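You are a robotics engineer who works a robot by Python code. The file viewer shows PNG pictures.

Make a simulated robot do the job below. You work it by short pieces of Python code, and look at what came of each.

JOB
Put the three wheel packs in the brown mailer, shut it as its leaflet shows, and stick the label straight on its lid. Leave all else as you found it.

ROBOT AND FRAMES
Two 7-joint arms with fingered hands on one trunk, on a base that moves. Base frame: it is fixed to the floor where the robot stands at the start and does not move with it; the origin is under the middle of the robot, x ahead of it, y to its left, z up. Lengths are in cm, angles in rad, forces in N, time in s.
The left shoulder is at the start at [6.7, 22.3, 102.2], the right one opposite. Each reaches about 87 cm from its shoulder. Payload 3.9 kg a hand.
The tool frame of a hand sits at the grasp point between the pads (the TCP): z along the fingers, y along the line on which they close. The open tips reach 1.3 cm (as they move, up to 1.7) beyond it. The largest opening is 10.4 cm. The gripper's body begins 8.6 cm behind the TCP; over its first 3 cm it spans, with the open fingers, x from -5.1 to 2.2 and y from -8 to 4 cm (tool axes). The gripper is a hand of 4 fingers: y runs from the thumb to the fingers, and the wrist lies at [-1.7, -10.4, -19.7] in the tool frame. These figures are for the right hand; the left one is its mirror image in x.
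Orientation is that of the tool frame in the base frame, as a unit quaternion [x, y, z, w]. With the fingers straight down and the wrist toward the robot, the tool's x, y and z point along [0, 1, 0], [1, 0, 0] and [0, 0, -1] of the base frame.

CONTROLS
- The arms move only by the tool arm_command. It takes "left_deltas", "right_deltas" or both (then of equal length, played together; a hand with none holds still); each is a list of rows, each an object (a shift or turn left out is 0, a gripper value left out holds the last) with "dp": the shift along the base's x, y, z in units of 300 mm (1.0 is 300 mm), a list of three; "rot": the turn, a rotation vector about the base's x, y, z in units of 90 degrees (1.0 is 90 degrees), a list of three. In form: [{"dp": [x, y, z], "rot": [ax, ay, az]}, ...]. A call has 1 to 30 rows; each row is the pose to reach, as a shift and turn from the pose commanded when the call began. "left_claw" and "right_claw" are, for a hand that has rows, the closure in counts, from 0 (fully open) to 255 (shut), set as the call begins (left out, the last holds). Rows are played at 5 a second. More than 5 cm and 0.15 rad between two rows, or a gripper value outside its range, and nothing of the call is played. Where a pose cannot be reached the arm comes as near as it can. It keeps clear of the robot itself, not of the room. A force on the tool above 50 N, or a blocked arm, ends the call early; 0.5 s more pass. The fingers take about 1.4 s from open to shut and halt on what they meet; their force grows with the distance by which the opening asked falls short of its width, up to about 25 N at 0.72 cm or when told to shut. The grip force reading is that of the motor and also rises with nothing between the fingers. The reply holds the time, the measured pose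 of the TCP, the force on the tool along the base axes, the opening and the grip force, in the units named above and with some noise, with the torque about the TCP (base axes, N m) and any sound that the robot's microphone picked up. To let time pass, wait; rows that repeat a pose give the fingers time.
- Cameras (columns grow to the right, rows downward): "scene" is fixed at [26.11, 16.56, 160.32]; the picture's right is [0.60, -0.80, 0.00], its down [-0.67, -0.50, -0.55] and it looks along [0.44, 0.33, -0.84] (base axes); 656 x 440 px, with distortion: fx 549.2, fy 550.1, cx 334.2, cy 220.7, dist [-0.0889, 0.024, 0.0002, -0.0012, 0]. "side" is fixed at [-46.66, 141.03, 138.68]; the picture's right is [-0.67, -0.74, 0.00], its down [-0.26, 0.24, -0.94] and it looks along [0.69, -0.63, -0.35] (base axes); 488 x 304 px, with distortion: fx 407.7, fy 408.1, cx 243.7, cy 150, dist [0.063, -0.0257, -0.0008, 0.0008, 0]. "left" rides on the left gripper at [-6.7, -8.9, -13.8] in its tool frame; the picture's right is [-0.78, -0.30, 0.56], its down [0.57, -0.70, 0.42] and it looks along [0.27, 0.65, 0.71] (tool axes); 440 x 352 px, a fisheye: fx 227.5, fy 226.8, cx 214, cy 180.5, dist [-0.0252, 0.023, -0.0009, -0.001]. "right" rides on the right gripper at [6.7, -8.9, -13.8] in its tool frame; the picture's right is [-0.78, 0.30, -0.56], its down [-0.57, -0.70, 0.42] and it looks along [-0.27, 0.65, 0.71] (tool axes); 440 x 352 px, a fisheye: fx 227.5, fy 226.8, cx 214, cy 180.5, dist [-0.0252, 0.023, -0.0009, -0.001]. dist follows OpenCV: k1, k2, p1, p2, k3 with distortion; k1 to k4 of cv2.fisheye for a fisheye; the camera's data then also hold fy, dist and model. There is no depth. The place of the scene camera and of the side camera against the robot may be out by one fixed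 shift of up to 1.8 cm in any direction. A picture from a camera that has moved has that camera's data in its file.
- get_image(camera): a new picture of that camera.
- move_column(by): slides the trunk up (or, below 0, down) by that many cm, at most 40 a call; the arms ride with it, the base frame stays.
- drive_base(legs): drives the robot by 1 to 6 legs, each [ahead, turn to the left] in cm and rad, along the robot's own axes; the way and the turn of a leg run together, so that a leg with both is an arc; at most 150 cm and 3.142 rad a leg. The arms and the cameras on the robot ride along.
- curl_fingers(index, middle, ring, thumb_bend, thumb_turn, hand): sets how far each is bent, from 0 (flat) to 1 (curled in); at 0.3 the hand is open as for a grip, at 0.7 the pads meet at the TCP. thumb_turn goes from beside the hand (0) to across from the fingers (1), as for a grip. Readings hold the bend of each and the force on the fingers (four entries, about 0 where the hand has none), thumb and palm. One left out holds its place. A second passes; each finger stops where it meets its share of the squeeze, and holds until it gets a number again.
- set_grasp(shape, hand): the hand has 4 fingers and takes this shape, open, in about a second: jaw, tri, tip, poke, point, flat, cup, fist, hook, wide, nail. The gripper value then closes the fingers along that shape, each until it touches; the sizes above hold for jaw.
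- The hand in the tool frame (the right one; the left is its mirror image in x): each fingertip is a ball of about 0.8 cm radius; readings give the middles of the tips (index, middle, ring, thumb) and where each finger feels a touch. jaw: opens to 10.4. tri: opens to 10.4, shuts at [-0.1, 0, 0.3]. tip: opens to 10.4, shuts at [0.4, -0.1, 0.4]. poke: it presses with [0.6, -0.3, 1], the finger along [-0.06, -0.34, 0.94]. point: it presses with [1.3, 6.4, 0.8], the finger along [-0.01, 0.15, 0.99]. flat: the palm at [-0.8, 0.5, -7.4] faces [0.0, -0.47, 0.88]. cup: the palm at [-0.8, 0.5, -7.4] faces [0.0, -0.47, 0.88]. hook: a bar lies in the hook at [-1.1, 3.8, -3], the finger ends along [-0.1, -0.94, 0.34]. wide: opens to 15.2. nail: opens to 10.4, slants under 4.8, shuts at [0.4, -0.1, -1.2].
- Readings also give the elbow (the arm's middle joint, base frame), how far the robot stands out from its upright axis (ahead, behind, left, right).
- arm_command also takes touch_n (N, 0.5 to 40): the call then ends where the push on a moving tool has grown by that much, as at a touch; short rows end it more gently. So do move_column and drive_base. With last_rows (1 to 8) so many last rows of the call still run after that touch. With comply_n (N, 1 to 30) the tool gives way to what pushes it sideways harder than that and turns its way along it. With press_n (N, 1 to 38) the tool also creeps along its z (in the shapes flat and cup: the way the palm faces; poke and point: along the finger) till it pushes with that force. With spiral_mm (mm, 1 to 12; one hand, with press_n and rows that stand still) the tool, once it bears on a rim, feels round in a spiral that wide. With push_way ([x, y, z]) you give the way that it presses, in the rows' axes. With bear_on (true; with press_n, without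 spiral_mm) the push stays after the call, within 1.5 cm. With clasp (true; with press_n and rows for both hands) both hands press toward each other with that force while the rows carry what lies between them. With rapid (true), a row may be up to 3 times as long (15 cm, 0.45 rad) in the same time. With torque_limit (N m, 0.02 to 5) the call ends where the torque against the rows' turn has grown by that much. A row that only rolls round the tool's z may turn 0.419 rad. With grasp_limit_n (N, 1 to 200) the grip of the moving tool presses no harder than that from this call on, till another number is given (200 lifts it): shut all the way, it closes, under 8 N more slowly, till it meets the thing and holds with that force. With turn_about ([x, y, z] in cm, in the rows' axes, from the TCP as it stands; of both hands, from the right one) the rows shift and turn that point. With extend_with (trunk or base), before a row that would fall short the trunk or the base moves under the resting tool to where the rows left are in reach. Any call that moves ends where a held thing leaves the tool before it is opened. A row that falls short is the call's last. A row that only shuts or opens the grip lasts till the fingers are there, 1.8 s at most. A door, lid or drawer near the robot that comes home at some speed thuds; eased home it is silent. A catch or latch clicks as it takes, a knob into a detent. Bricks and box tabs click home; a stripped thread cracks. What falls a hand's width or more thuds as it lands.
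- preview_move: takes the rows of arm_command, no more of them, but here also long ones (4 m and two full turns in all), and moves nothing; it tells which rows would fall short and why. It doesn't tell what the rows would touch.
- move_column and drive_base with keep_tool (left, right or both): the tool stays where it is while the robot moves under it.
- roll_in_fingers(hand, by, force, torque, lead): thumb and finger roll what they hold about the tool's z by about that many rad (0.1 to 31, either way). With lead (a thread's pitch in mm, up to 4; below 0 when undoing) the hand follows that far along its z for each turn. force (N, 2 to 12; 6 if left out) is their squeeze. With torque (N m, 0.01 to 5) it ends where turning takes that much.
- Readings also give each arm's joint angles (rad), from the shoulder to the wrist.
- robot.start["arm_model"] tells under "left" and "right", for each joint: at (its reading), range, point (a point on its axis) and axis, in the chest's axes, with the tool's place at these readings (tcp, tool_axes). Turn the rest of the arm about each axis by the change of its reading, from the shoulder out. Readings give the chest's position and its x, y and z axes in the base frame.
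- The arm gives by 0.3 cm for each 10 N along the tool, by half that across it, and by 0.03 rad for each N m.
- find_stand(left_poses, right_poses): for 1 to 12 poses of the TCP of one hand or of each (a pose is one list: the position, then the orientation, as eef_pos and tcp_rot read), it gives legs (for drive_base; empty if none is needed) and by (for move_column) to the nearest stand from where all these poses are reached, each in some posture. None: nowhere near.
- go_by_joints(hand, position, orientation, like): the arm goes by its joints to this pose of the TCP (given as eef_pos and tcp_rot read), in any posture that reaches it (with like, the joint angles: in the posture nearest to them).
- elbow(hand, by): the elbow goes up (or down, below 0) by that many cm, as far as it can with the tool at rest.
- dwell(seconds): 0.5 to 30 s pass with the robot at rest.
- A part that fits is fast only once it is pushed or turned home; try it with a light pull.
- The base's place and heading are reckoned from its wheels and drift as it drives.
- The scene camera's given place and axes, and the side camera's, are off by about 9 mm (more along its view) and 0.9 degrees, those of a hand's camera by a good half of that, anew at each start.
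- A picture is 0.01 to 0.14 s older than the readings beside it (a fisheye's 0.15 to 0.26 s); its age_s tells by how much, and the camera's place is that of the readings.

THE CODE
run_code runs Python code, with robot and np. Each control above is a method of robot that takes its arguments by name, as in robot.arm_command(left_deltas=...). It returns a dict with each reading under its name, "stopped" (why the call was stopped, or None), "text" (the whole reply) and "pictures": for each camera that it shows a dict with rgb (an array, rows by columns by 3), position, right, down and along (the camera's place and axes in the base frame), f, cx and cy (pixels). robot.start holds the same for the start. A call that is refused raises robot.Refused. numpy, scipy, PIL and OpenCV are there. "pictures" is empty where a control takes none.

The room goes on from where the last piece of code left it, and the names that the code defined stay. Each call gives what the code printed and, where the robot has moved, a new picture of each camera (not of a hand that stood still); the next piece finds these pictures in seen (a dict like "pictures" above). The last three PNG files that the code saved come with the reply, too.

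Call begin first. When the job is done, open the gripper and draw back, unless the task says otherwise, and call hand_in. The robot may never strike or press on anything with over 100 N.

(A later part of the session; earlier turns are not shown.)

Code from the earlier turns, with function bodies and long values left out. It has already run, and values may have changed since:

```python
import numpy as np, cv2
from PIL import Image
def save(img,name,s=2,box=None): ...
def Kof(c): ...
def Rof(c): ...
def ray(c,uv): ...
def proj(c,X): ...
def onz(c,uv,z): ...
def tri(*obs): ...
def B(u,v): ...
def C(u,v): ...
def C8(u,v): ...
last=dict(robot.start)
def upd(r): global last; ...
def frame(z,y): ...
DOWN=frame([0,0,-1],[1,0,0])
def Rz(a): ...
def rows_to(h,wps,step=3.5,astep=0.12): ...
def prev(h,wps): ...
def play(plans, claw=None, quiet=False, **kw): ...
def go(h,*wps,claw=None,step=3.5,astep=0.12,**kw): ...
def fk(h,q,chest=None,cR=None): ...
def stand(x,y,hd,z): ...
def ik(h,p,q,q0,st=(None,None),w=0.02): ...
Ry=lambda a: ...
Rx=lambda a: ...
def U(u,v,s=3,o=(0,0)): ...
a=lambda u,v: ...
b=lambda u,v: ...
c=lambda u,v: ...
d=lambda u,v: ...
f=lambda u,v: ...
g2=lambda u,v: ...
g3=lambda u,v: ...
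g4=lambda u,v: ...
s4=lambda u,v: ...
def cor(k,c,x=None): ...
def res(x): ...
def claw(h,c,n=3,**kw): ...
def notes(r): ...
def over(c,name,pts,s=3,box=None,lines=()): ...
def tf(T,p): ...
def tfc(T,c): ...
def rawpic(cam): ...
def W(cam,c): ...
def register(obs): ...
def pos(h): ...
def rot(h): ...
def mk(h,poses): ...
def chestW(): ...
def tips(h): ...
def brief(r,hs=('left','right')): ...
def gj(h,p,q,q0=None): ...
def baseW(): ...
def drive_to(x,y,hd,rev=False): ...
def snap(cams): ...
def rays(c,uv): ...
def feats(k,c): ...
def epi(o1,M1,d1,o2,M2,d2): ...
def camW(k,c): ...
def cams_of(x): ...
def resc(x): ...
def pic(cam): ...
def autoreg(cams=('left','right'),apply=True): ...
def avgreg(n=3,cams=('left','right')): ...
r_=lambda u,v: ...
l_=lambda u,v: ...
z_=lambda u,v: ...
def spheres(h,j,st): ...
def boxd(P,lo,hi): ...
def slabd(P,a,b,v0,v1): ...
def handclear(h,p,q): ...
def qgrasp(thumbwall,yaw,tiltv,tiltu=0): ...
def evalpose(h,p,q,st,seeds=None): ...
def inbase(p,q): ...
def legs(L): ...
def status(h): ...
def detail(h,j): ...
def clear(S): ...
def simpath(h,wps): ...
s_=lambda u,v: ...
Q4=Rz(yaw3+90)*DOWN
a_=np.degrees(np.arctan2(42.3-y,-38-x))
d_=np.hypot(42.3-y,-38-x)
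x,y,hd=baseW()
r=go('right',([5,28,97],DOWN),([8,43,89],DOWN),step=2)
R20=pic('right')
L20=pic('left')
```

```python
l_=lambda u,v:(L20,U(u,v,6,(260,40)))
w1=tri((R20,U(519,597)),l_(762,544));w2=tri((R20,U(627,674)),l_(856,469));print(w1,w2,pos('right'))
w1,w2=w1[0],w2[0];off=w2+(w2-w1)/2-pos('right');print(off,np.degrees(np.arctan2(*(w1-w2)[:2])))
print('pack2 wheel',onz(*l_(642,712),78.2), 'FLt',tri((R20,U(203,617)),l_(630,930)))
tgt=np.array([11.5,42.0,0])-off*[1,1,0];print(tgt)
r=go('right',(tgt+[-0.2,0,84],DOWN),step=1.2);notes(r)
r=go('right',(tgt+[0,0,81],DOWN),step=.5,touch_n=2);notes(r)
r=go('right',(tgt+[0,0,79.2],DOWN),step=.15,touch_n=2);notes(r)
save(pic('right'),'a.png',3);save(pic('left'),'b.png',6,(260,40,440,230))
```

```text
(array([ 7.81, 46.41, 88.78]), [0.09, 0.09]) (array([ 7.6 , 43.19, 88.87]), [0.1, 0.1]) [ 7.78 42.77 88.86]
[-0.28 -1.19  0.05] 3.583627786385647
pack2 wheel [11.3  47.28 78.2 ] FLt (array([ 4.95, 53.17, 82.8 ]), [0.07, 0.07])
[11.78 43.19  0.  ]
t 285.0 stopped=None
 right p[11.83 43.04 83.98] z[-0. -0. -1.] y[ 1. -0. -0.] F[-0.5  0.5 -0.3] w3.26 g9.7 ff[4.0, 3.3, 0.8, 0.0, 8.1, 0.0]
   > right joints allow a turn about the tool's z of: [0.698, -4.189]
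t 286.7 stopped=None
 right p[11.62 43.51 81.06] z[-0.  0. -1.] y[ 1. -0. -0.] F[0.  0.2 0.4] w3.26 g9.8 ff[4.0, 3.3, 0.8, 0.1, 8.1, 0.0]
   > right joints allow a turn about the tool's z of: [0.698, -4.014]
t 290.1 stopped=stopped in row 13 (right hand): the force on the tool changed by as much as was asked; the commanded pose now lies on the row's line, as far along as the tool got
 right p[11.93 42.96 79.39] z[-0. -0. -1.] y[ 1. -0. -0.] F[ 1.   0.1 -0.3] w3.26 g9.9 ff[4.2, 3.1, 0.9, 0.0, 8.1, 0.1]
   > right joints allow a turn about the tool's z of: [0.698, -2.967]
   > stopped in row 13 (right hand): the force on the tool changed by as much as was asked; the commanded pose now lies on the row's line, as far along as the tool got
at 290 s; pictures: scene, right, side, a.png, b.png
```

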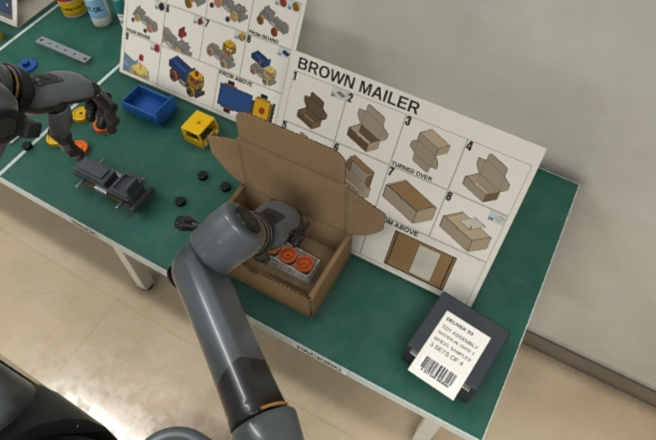

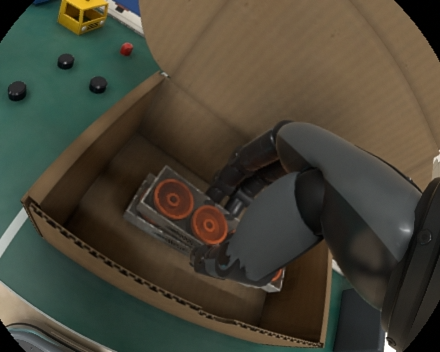

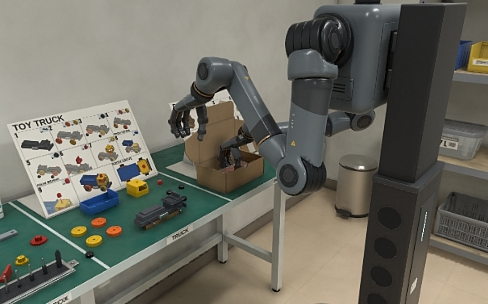

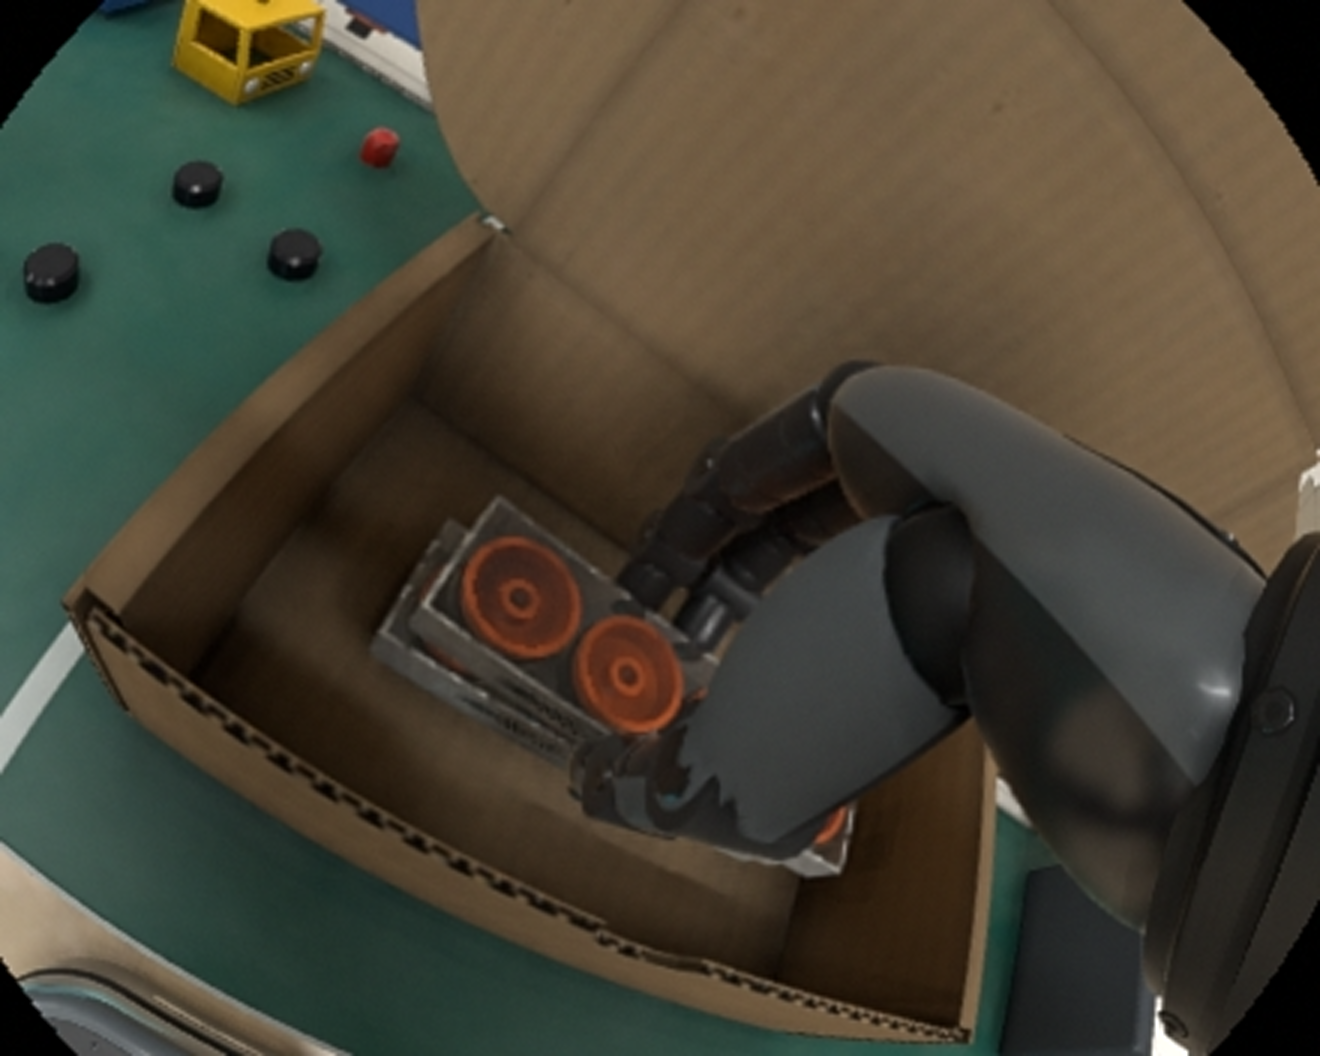

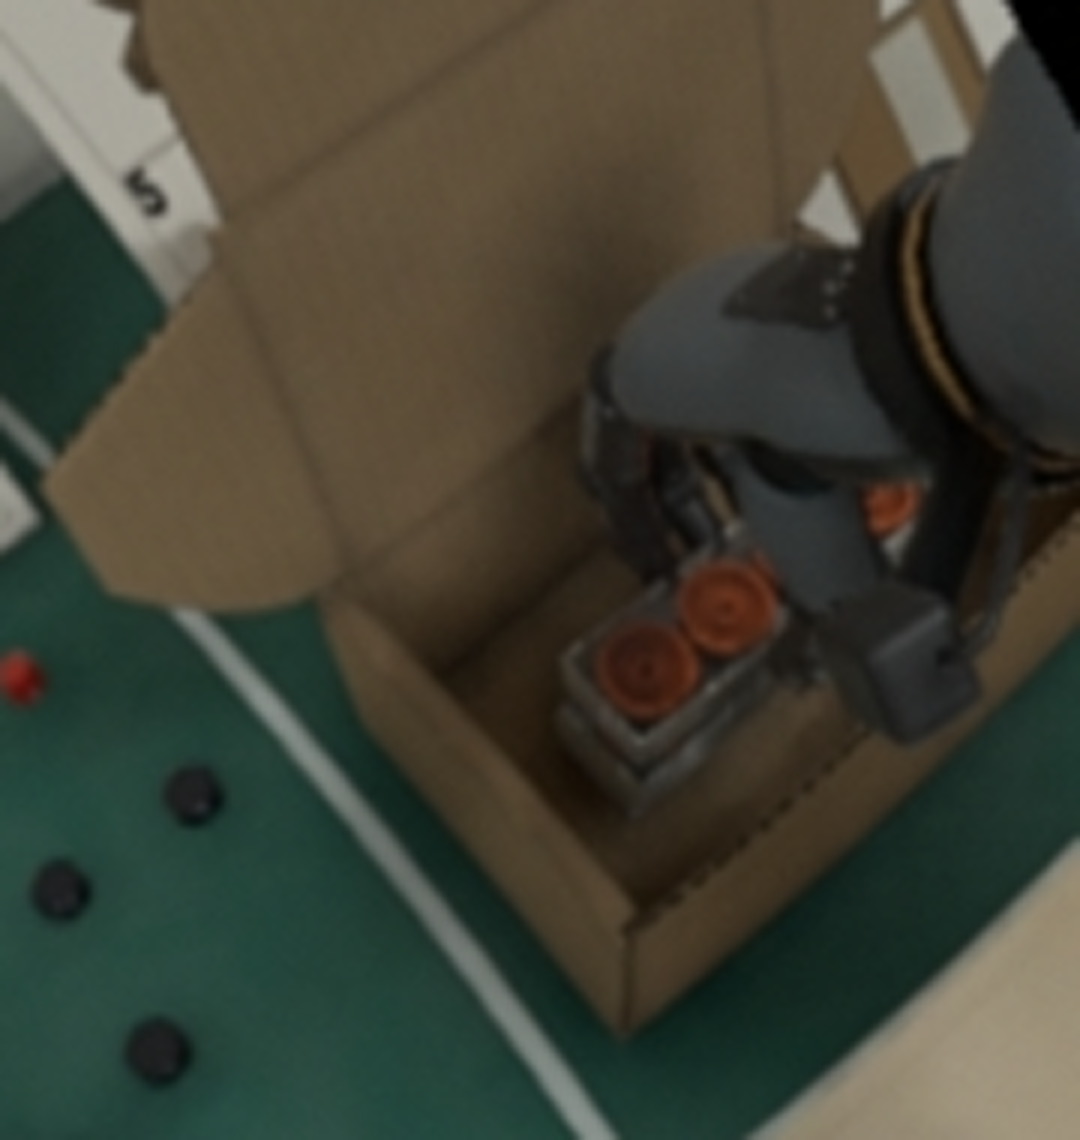

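```python
r=claw('right',150,n=4);brief(r,['right'])
p=pos('right')
r=go('right',(p+[-0.1,0,3],DOWN),step=.6);r=go('right',(p+[-0.8,0,8],DOWN),([5,32,95],DOWN),([0,16,100],DOWN),step=2);notes(r)
for sh in ('poke','point','flat','hook','tip','jaw'):
    r=upd(robot.set_grasp(shape=sh,hand='right'));print(sh,r['right_bend'],r['right_fingertips'],r['right_gripper_width'])
    save(pic('right'),'sh_%s.png'%sh,1)
im=np.vstack([np.hstack([np.array(Image.open('sh_%s.png'%s_)) for s_ in row]) for row in (('poke','point','flat'),('hook','tip','jaw'))]);Image.fromarray(im).save('b.png')
S21=pic('scene');save(S21,'a.png',5,(185,100,400,330))
```

```text
t 291.9 stopped=None
 right p[11.93 42.96 79.36] z[-0. -0. -1.] y[ 1. -0. -0.] F[-0.3 -0.3  0. ] w4.27 g0.1 ff[0.0, 0.1, 0.0, 0.0, 0.0, 0.0]
t 293.4 stopped=None
 right p[11.66 43.03 82.33] z[-0.  0. -1.] y[ 1. -0. -0.] F[ 0.4 -0.3  0.3] w4.27 g0.1 ff[0.0, 0.1, 0.0, 0.0, 0.1, 0.0]
t 298.0 stopped=None
 right p[ 1.39 20.55 98.57] z[ 0.01 -0.   -1.  ] y[1.   0.   0.01] F[-0.7  0.2 -0.1] w4.27 g0.0 ff[0.0, 0.1, 0.0, 0.1, 0.0, 0.0]
  !! right off by 4.97 cm 0.009 rad
   > right hand out of reach, approached as far as the arm can: row 18 (row 18: the arm would meet the robot's body; short by 1.1 cm and 0.0 rad)
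   > right joints allow a turn about the tool's z of: [0.0, 0.0]
poke [0.73, 0.9, 0.92, 1.0, 0.85] [[0.55, -0.68, 0.05], [-1.16, -0.37, -4.05], [-3.04, -0.67, -4.91], [1.8, 0.21, -3.31]] 0.0
point [0.26, 0.98, 0.97, 0.95, 0.85] [[1.32, 6.3, 0.05], [-1.09, -0.68, -5.22], [-2.98, -0.98, -5.56], [1.99, 3.16, -2.72]] 0.0
flat [0.02, 0.06, 0.08, 0.36, 0.05] [[1.64, 9.1, -1.89], [-1.1, 9.65, -1.12], [-3.84, 8.84, -1.53], [4.32, 5.35, -4.48]] 0.0
hook [0.55, 0.48, 0.55, 0.76, 0.12] [[1.1, 3.58, -1.26], [-1.07, 4.09, -0.66], [-3.32, 3.4, -1.46], [4.87, 4.93, -4.21]] 4.0
tip [0.33, 0.9, 0.93, 0.35, 0.94] [[1.19, 5.54, 0.47], [-1.1, -0.13, -4.11], [-3.04, -0.54, -5.11], [0.58, -5.62, 0.28]] 9.27
jaw [0.31, 0.36, 0.37, 0.36, 0.98] [[1.2, 5.72, 0.3], [-1.05, 5.16, 0.4], [-3.43, 5.11, 0.23], [0.05, -6.0, 0.14]] 9.2
at 307 s; pictures: scene, right, side, sh_jaw.png, b.png, a.png
```

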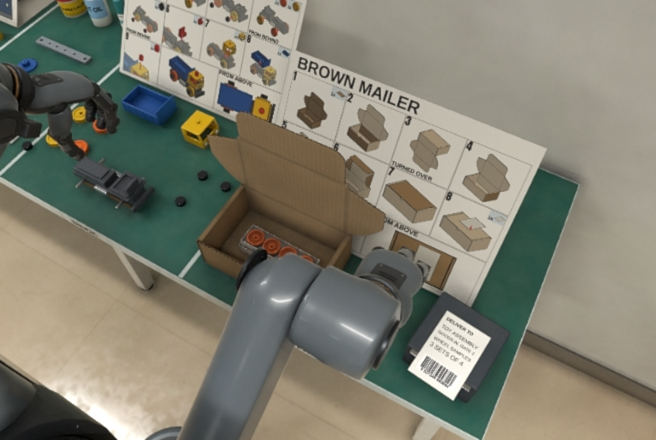

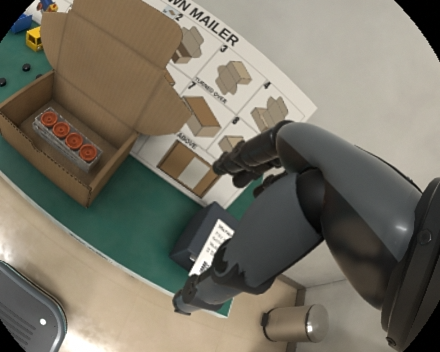

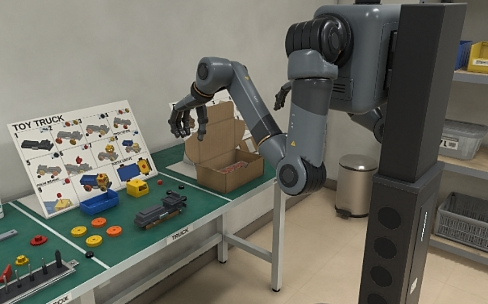

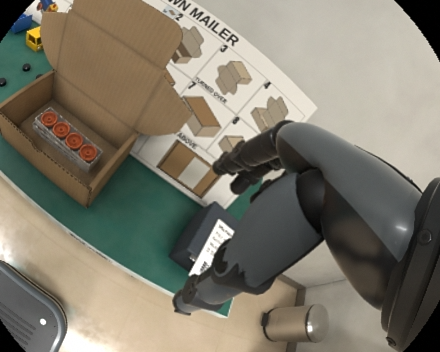

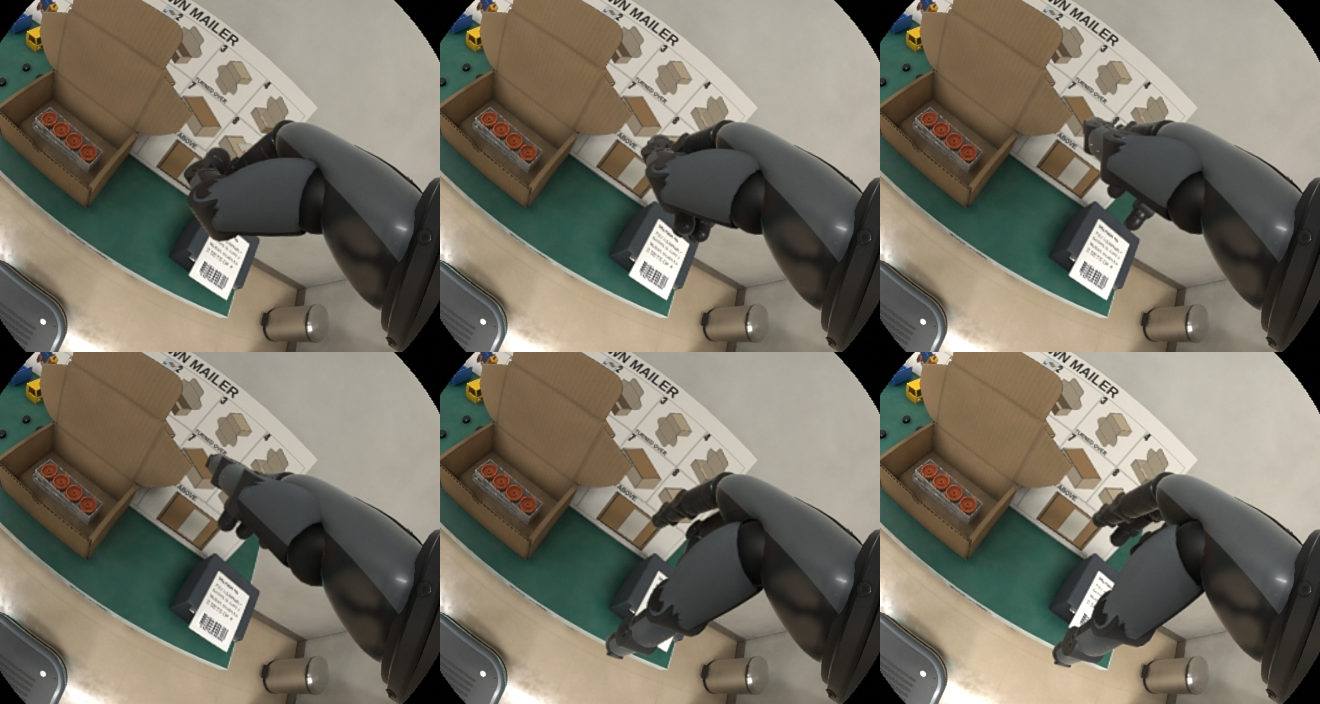

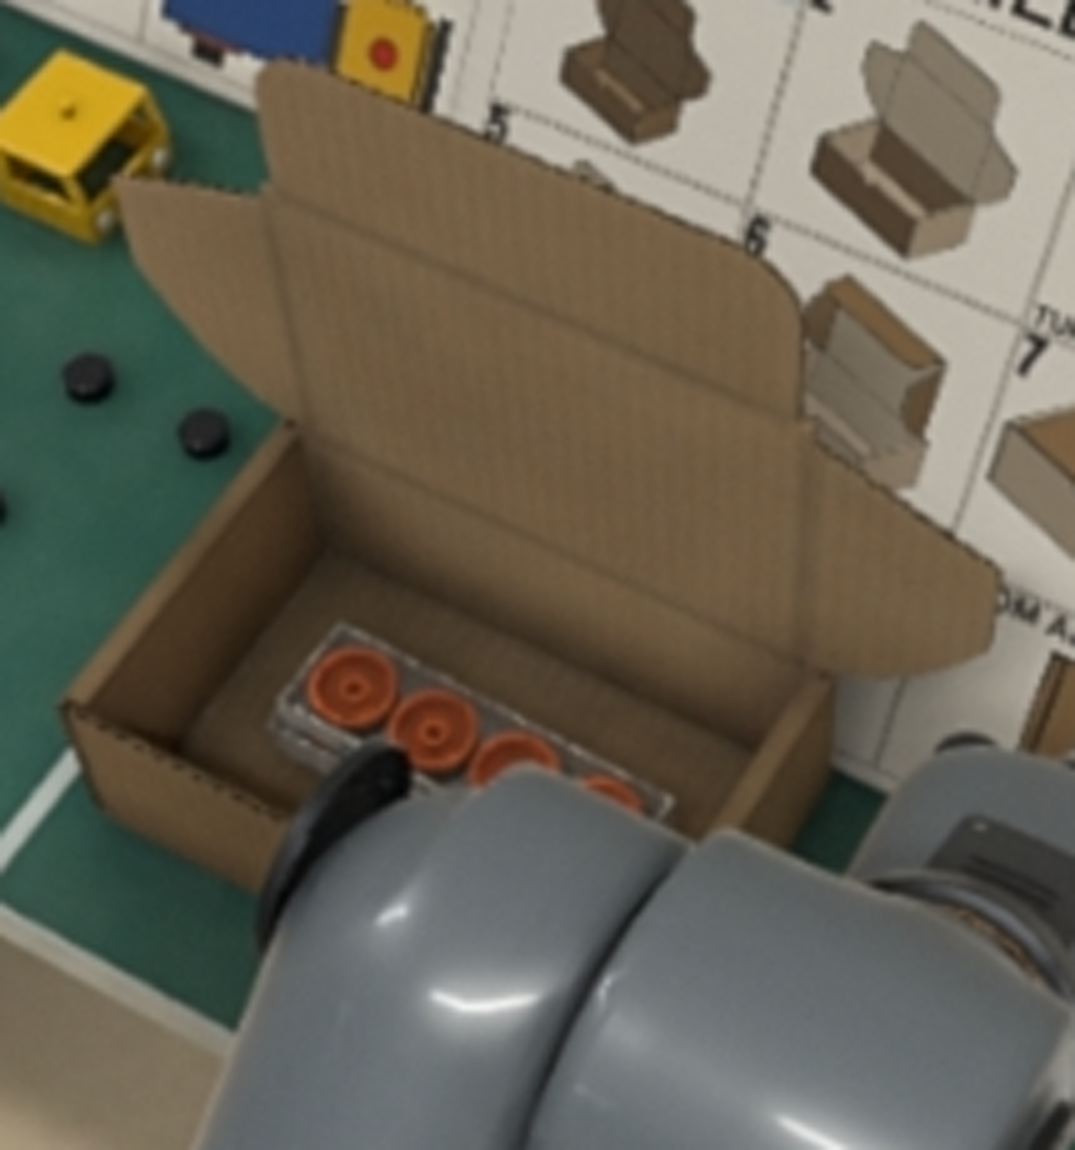

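```python
BX=dict(u=18.3,v=42.4,yaw=0.,a=90.,R=0.,L=0.,T=0.)
HW=9.42;LL=13.0;TK=6.6;HZ=82.4
EAR=[(0.35,0),(1.3,2.0),(2.7,3.9),(4.4,5.5),(6.25,6.7),(10.3,6.7),(12.3,0.3),(12.3,0)]  # (along lid, out)
def bt(b,p): return np.array([b['u'],b['v'],0])+Rz(b['yaw']).apply(p)
def lidax(b):
    a=np.radians(b['a']);return np.array([-np.cos(a),0,np.sin(a)]),np.array([-np.sin(a),0,-np.cos(a)])  # along, inner normal
def lidp(b,s,w,off=0):
    e,n=lidax(b);return bt(b,np.array([0,w,HZ])+e*s-n*off)
def earp(b,side,s,r,off=0):
    e,n=lidax(b);sg=1 if side=='L' else -1;f=np.radians(b[side]);o=np.array([0,sg,0.])
    d=o*np.cos(f)+n*np.sin(f);nn=o*np.sin(f)-n*np.cos(f)
    return bt(b,np.array([0,sg*HW,HZ])+e*s+d*r+nn*off)
def tuckp(b,r,w,off=0):
    e,n=lidax(b);f=np.radians(b['T']);d=e*np.cos(f)+n*np.sin(f);nn=e*np.sin(f)-n*np.cos(f)
    return bt(b,np.array([0,w,HZ])+e*LL+d*r+nn*off)
TUCK=[(0,9.1),(4.2,8.9),(5.7,8.3),(TK,6.8),(TK,-6.8),(5.7,-8.3),(4.2,-8.9),(0,-9.1)]
def wire(b):
    top=[bt(b,[x,y,82.6]) for x,y in [(0.1,10.87),(-13.3,10.87),(-13.3,-10.87),(0.1,-10.87)]]
    bot=[bt(b,[x,y,75.1]) for x,y in [(0.1,10.87),(-13.3,10.87),(-13.3,-10.87),(0.1,-10.87)]]
    return [top,bot,[top[1],bot[1]],[top[2],bot[2]],[lidp(b,0,HW),lidp(b,LL,HW),lidp(b,LL,-HW),lidp(b,0,-HW),lidp(b,0,HW)],[earp(b,'L',*p) for p in EAR],[earp(b,'R',*p) for p in EAR],[tuckp(b,*p) for p in TUCK]]
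def autobox(c,pts,m=12):
    uv=proj(c,pts);H,Wd=c['rgb'].shape[:2]
    return (int(max(0,uv[:,0].min()-m)),int(max(0,uv[:,1].min()-m)),int(min(Wd,uv[:,0].max()+m)),int(min(H,uv[:,1].max()+m)))
PICS={};ZM={}
def look(b=None,cams=('scene','right','left'),lines=True,size=1000,marks={}):
    b=BX if b is None else b;w=wire(b)
    for cam,fn in zip(cams,('a.png','b.png','c.png')):
        c=pic(cam);PICS[cam]=c;box=autobox(c,np.concatenate(w),14)
        if box[2]-box[0]<40 or box[3]-box[1]<40: box=(0,0,440,352)
        s=int(max(2,min(7,size//max(box[2]-box[0],box[3]-box[1]))));ZM[cam]=(s,box[:2])
        over(c,fn,marks,s,box,w if lines else ())
def ob(cam,u,v): return (PICS[cam],U(u,v,*ZM[cam]))
r=go('right',([4,18,100],Rz(15)*DOWN));notes(r)
r=go('left',([4,64,98],Rz(-10)*DOWN),claw=0);notes(r)
look()
```

```text
t 311.0 stopped=None
 right p[ 3.99 17.97 99.95] z[-0.  0. -1.] y[ 0.96  0.26 -0.  ] F[0.6 0.3 0.3] w9.54 g0.0 ff[0.0, 0.1, 0.1, 0.0, 0.1, 0.0]
   > right joints allow a turn about the tool's z of: [1.222, -4.014]
t 312.1 stopped=None
 left p[ 3.98 63.91 98.02] z[ 0.  0. -1.] y[ 0.98 -0.18  0.  ] F[0.2 0.5 0.2] w9.69 g0.0 ff[0.0, 0.0, 0.0, 0.0, 0.1, 0.0]
   > left joints allow a turn about the tool's z of: [4.189, -1.222]
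at 314 s; pictures: scene, right, left, side, a.png, b.png, c.png
```

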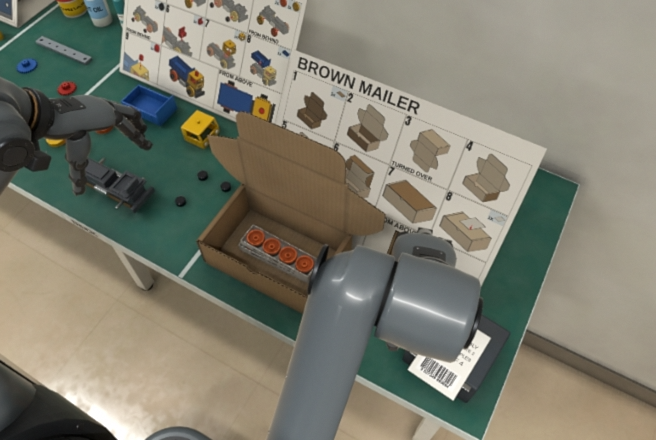

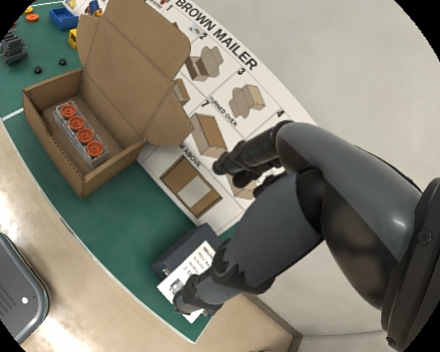

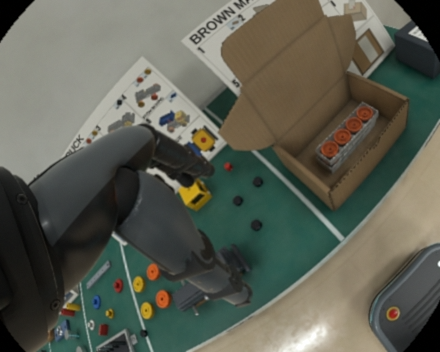

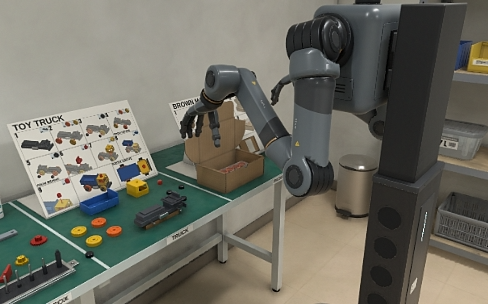

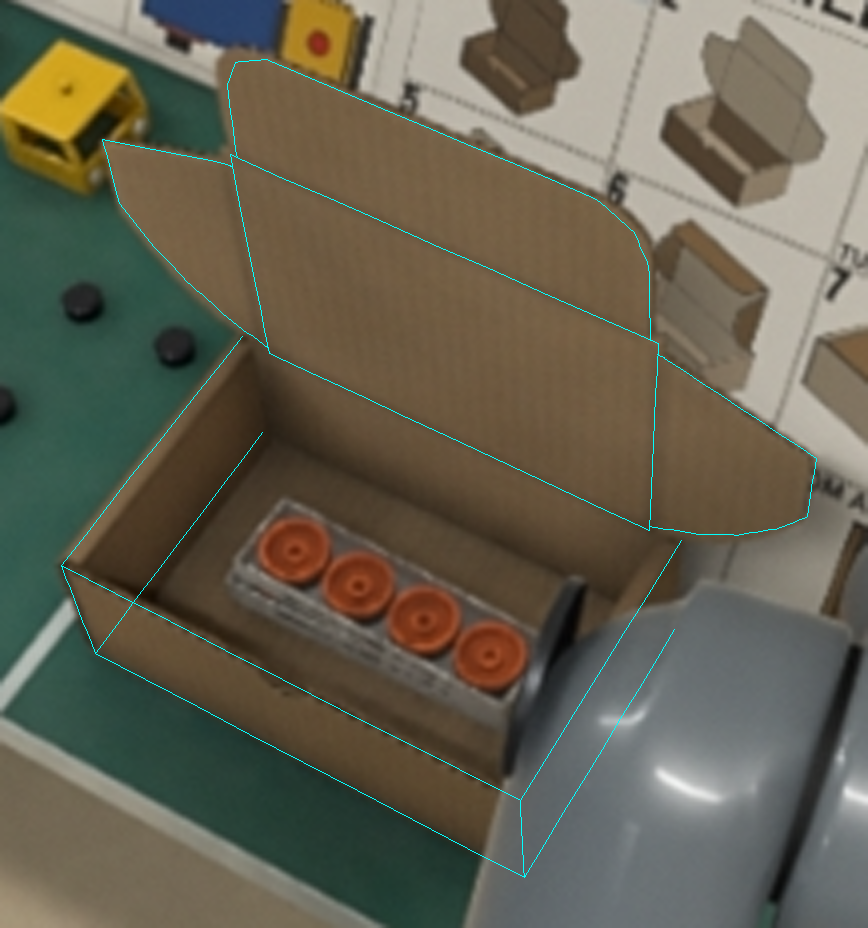

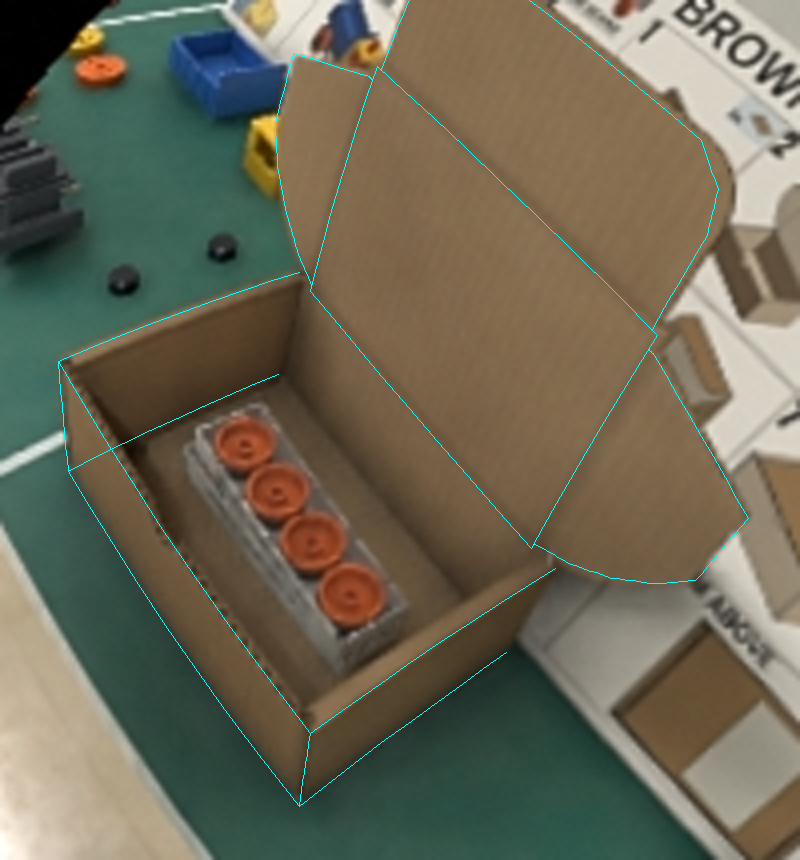

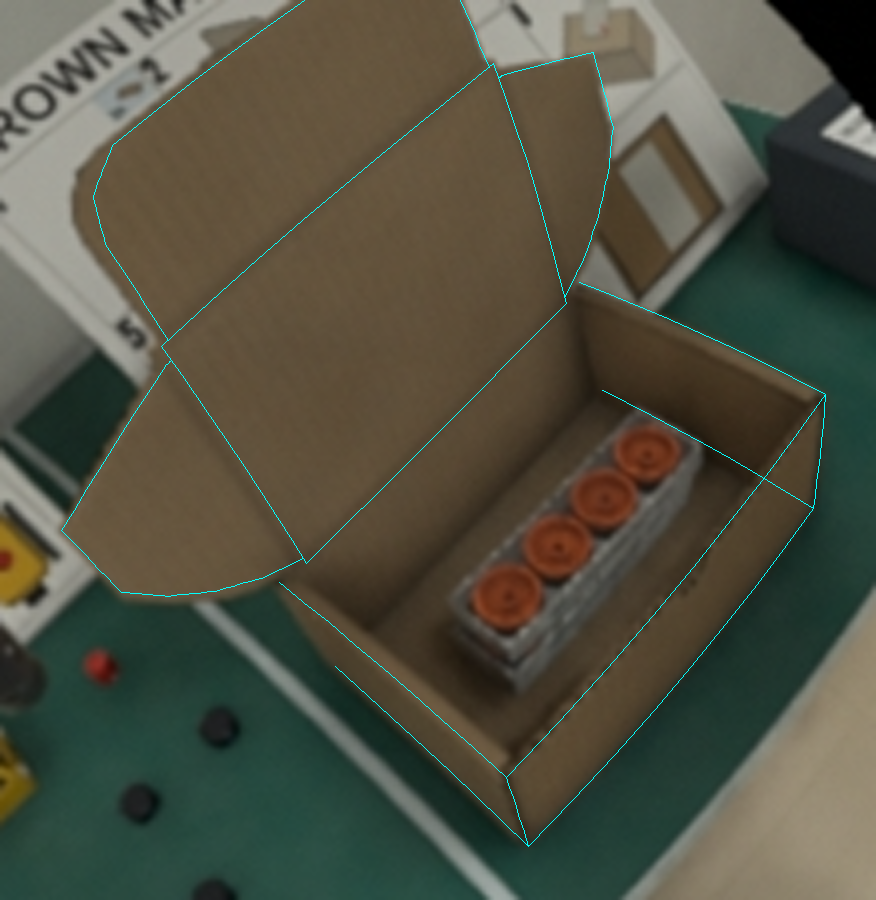

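```python
TK=6.8;TUCK=[(0,9.25),(4.5,9.2),(6.1,8.6),(TK,7.0),(TK,-7.0),(6.1,-8.6),(4.5,-9.2),(0,-9.25)]
def attip(h,p,q,i=0): return np.array(p)-q.apply(last[h+'_fingertips'][i]),q
claw('right',0,n=5);claw('left',0,n=5)
QR=Rz(8)*Ry(-8)*DOWN
r=go('right',attip('right',[21.5,21,95],QR),attip('right',[21,23,91],QR),attip('right',earp(BX,'R',8.5,5.2,1.8),QR),step=2);notes(r)
wp=[attip('right',earp(dict(BX,R=f),'R',8.5,5.2,1.0),QR) for f in np.arange(0,41,4)]
r=play({'right':wp+[wp[-1]]*3});notes(r)
look(dict(BX,R=40))
```

```text
t 321.9 stopped=None
 right p[14.56 25.84 90.43] z[ 0.14  0.01 -0.99] y[0.98 0.13 0.14] F[0.9 0.2 0. ] w9.54 g0.1 ff[0.6, 0.1, 0.0, 0.1, 0.0, 0.1]
   > right joints allow a turn about the tool's z of: [0.698, -4.014]
t 325.2 stopped=None
 right p[10.32 26.45 90.4 ] z[ 0.14  0.03 -0.99] y[0.98 0.13 0.14] F[ 0.9 -0.8  0.8] w9.26 g0.0 ff[0.8, 0.0, 0.1, 0.0, 0.0, 0.1]
   > right joints allow a turn about the tool's z of: [0.524, -4.363]
at 327 s; pictures: scene, right, side, a.png, b.png, c.png
```

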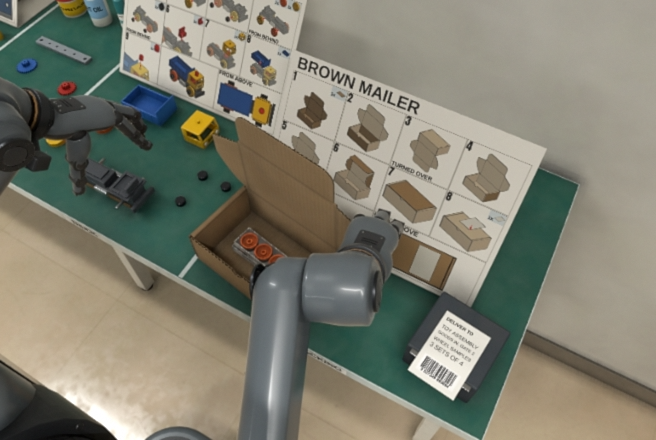

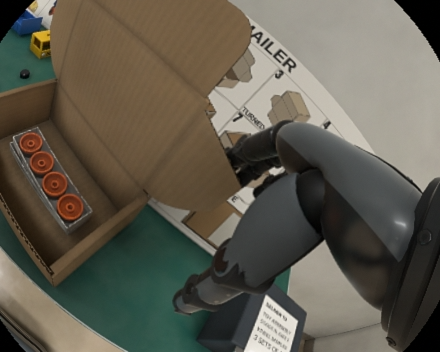

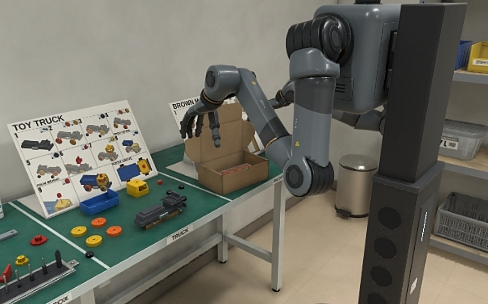

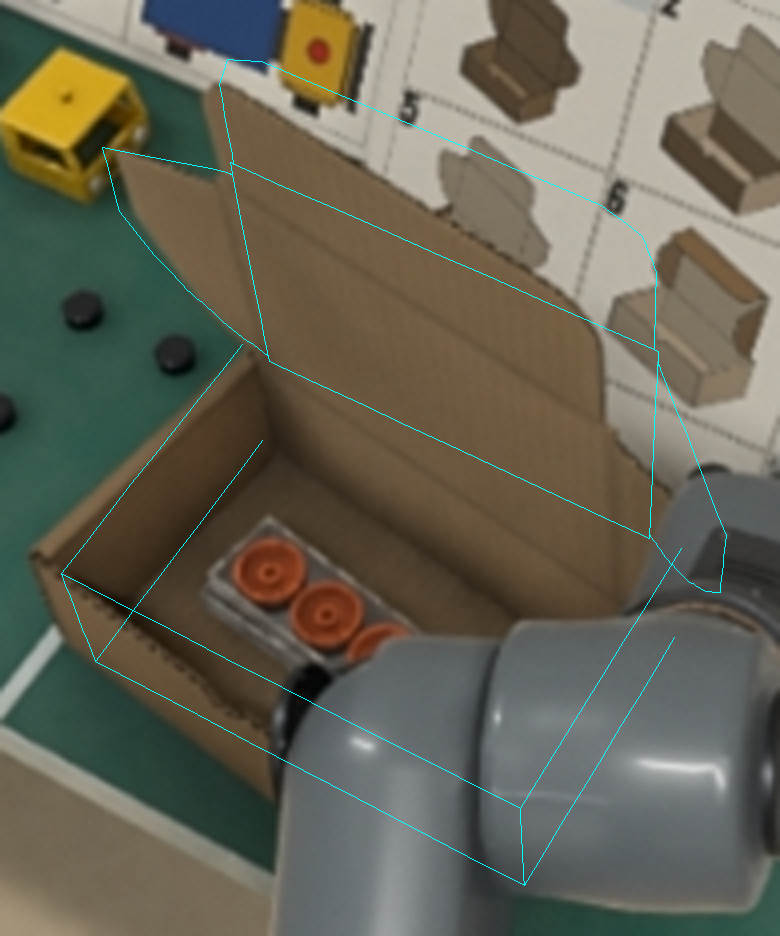

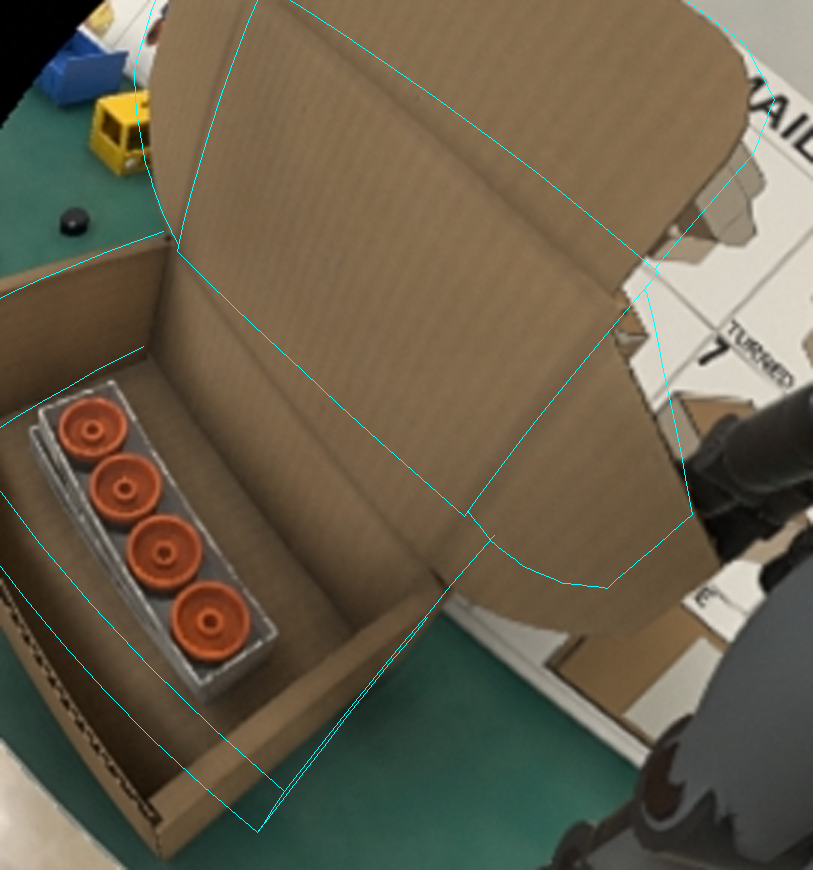

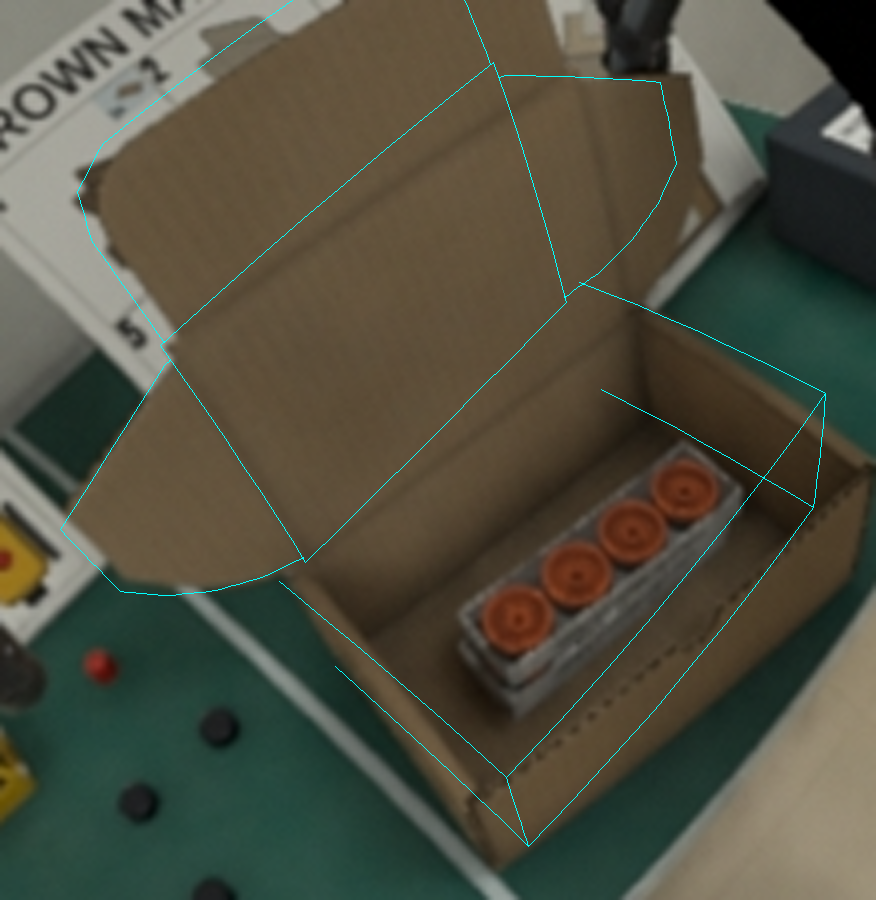

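```python
r=go('right',attip('right',[20,26,91],QR),attip('right',[20,22,92],QR),([6,16,98],Rz(20)*DOWN),step=1.5);notes(r)
look(lines=False)
```

```text
t 332.9 stopped=None
 right p[ 6.02 15.89 97.83] z[ 0.  0. -1.] y[0.94 0.35 0.  ] F[-1.1 -0.7  0.5] w9.27 g0.1 ff[0.0, 0.0, 0.1, 0.0, 0.1, 0.0]
   > right joints allow a turn about the tool's z of: [1.745, -3.84]
at 335 s; pictures: scene, right, side, a.png, b.png, c.png
```

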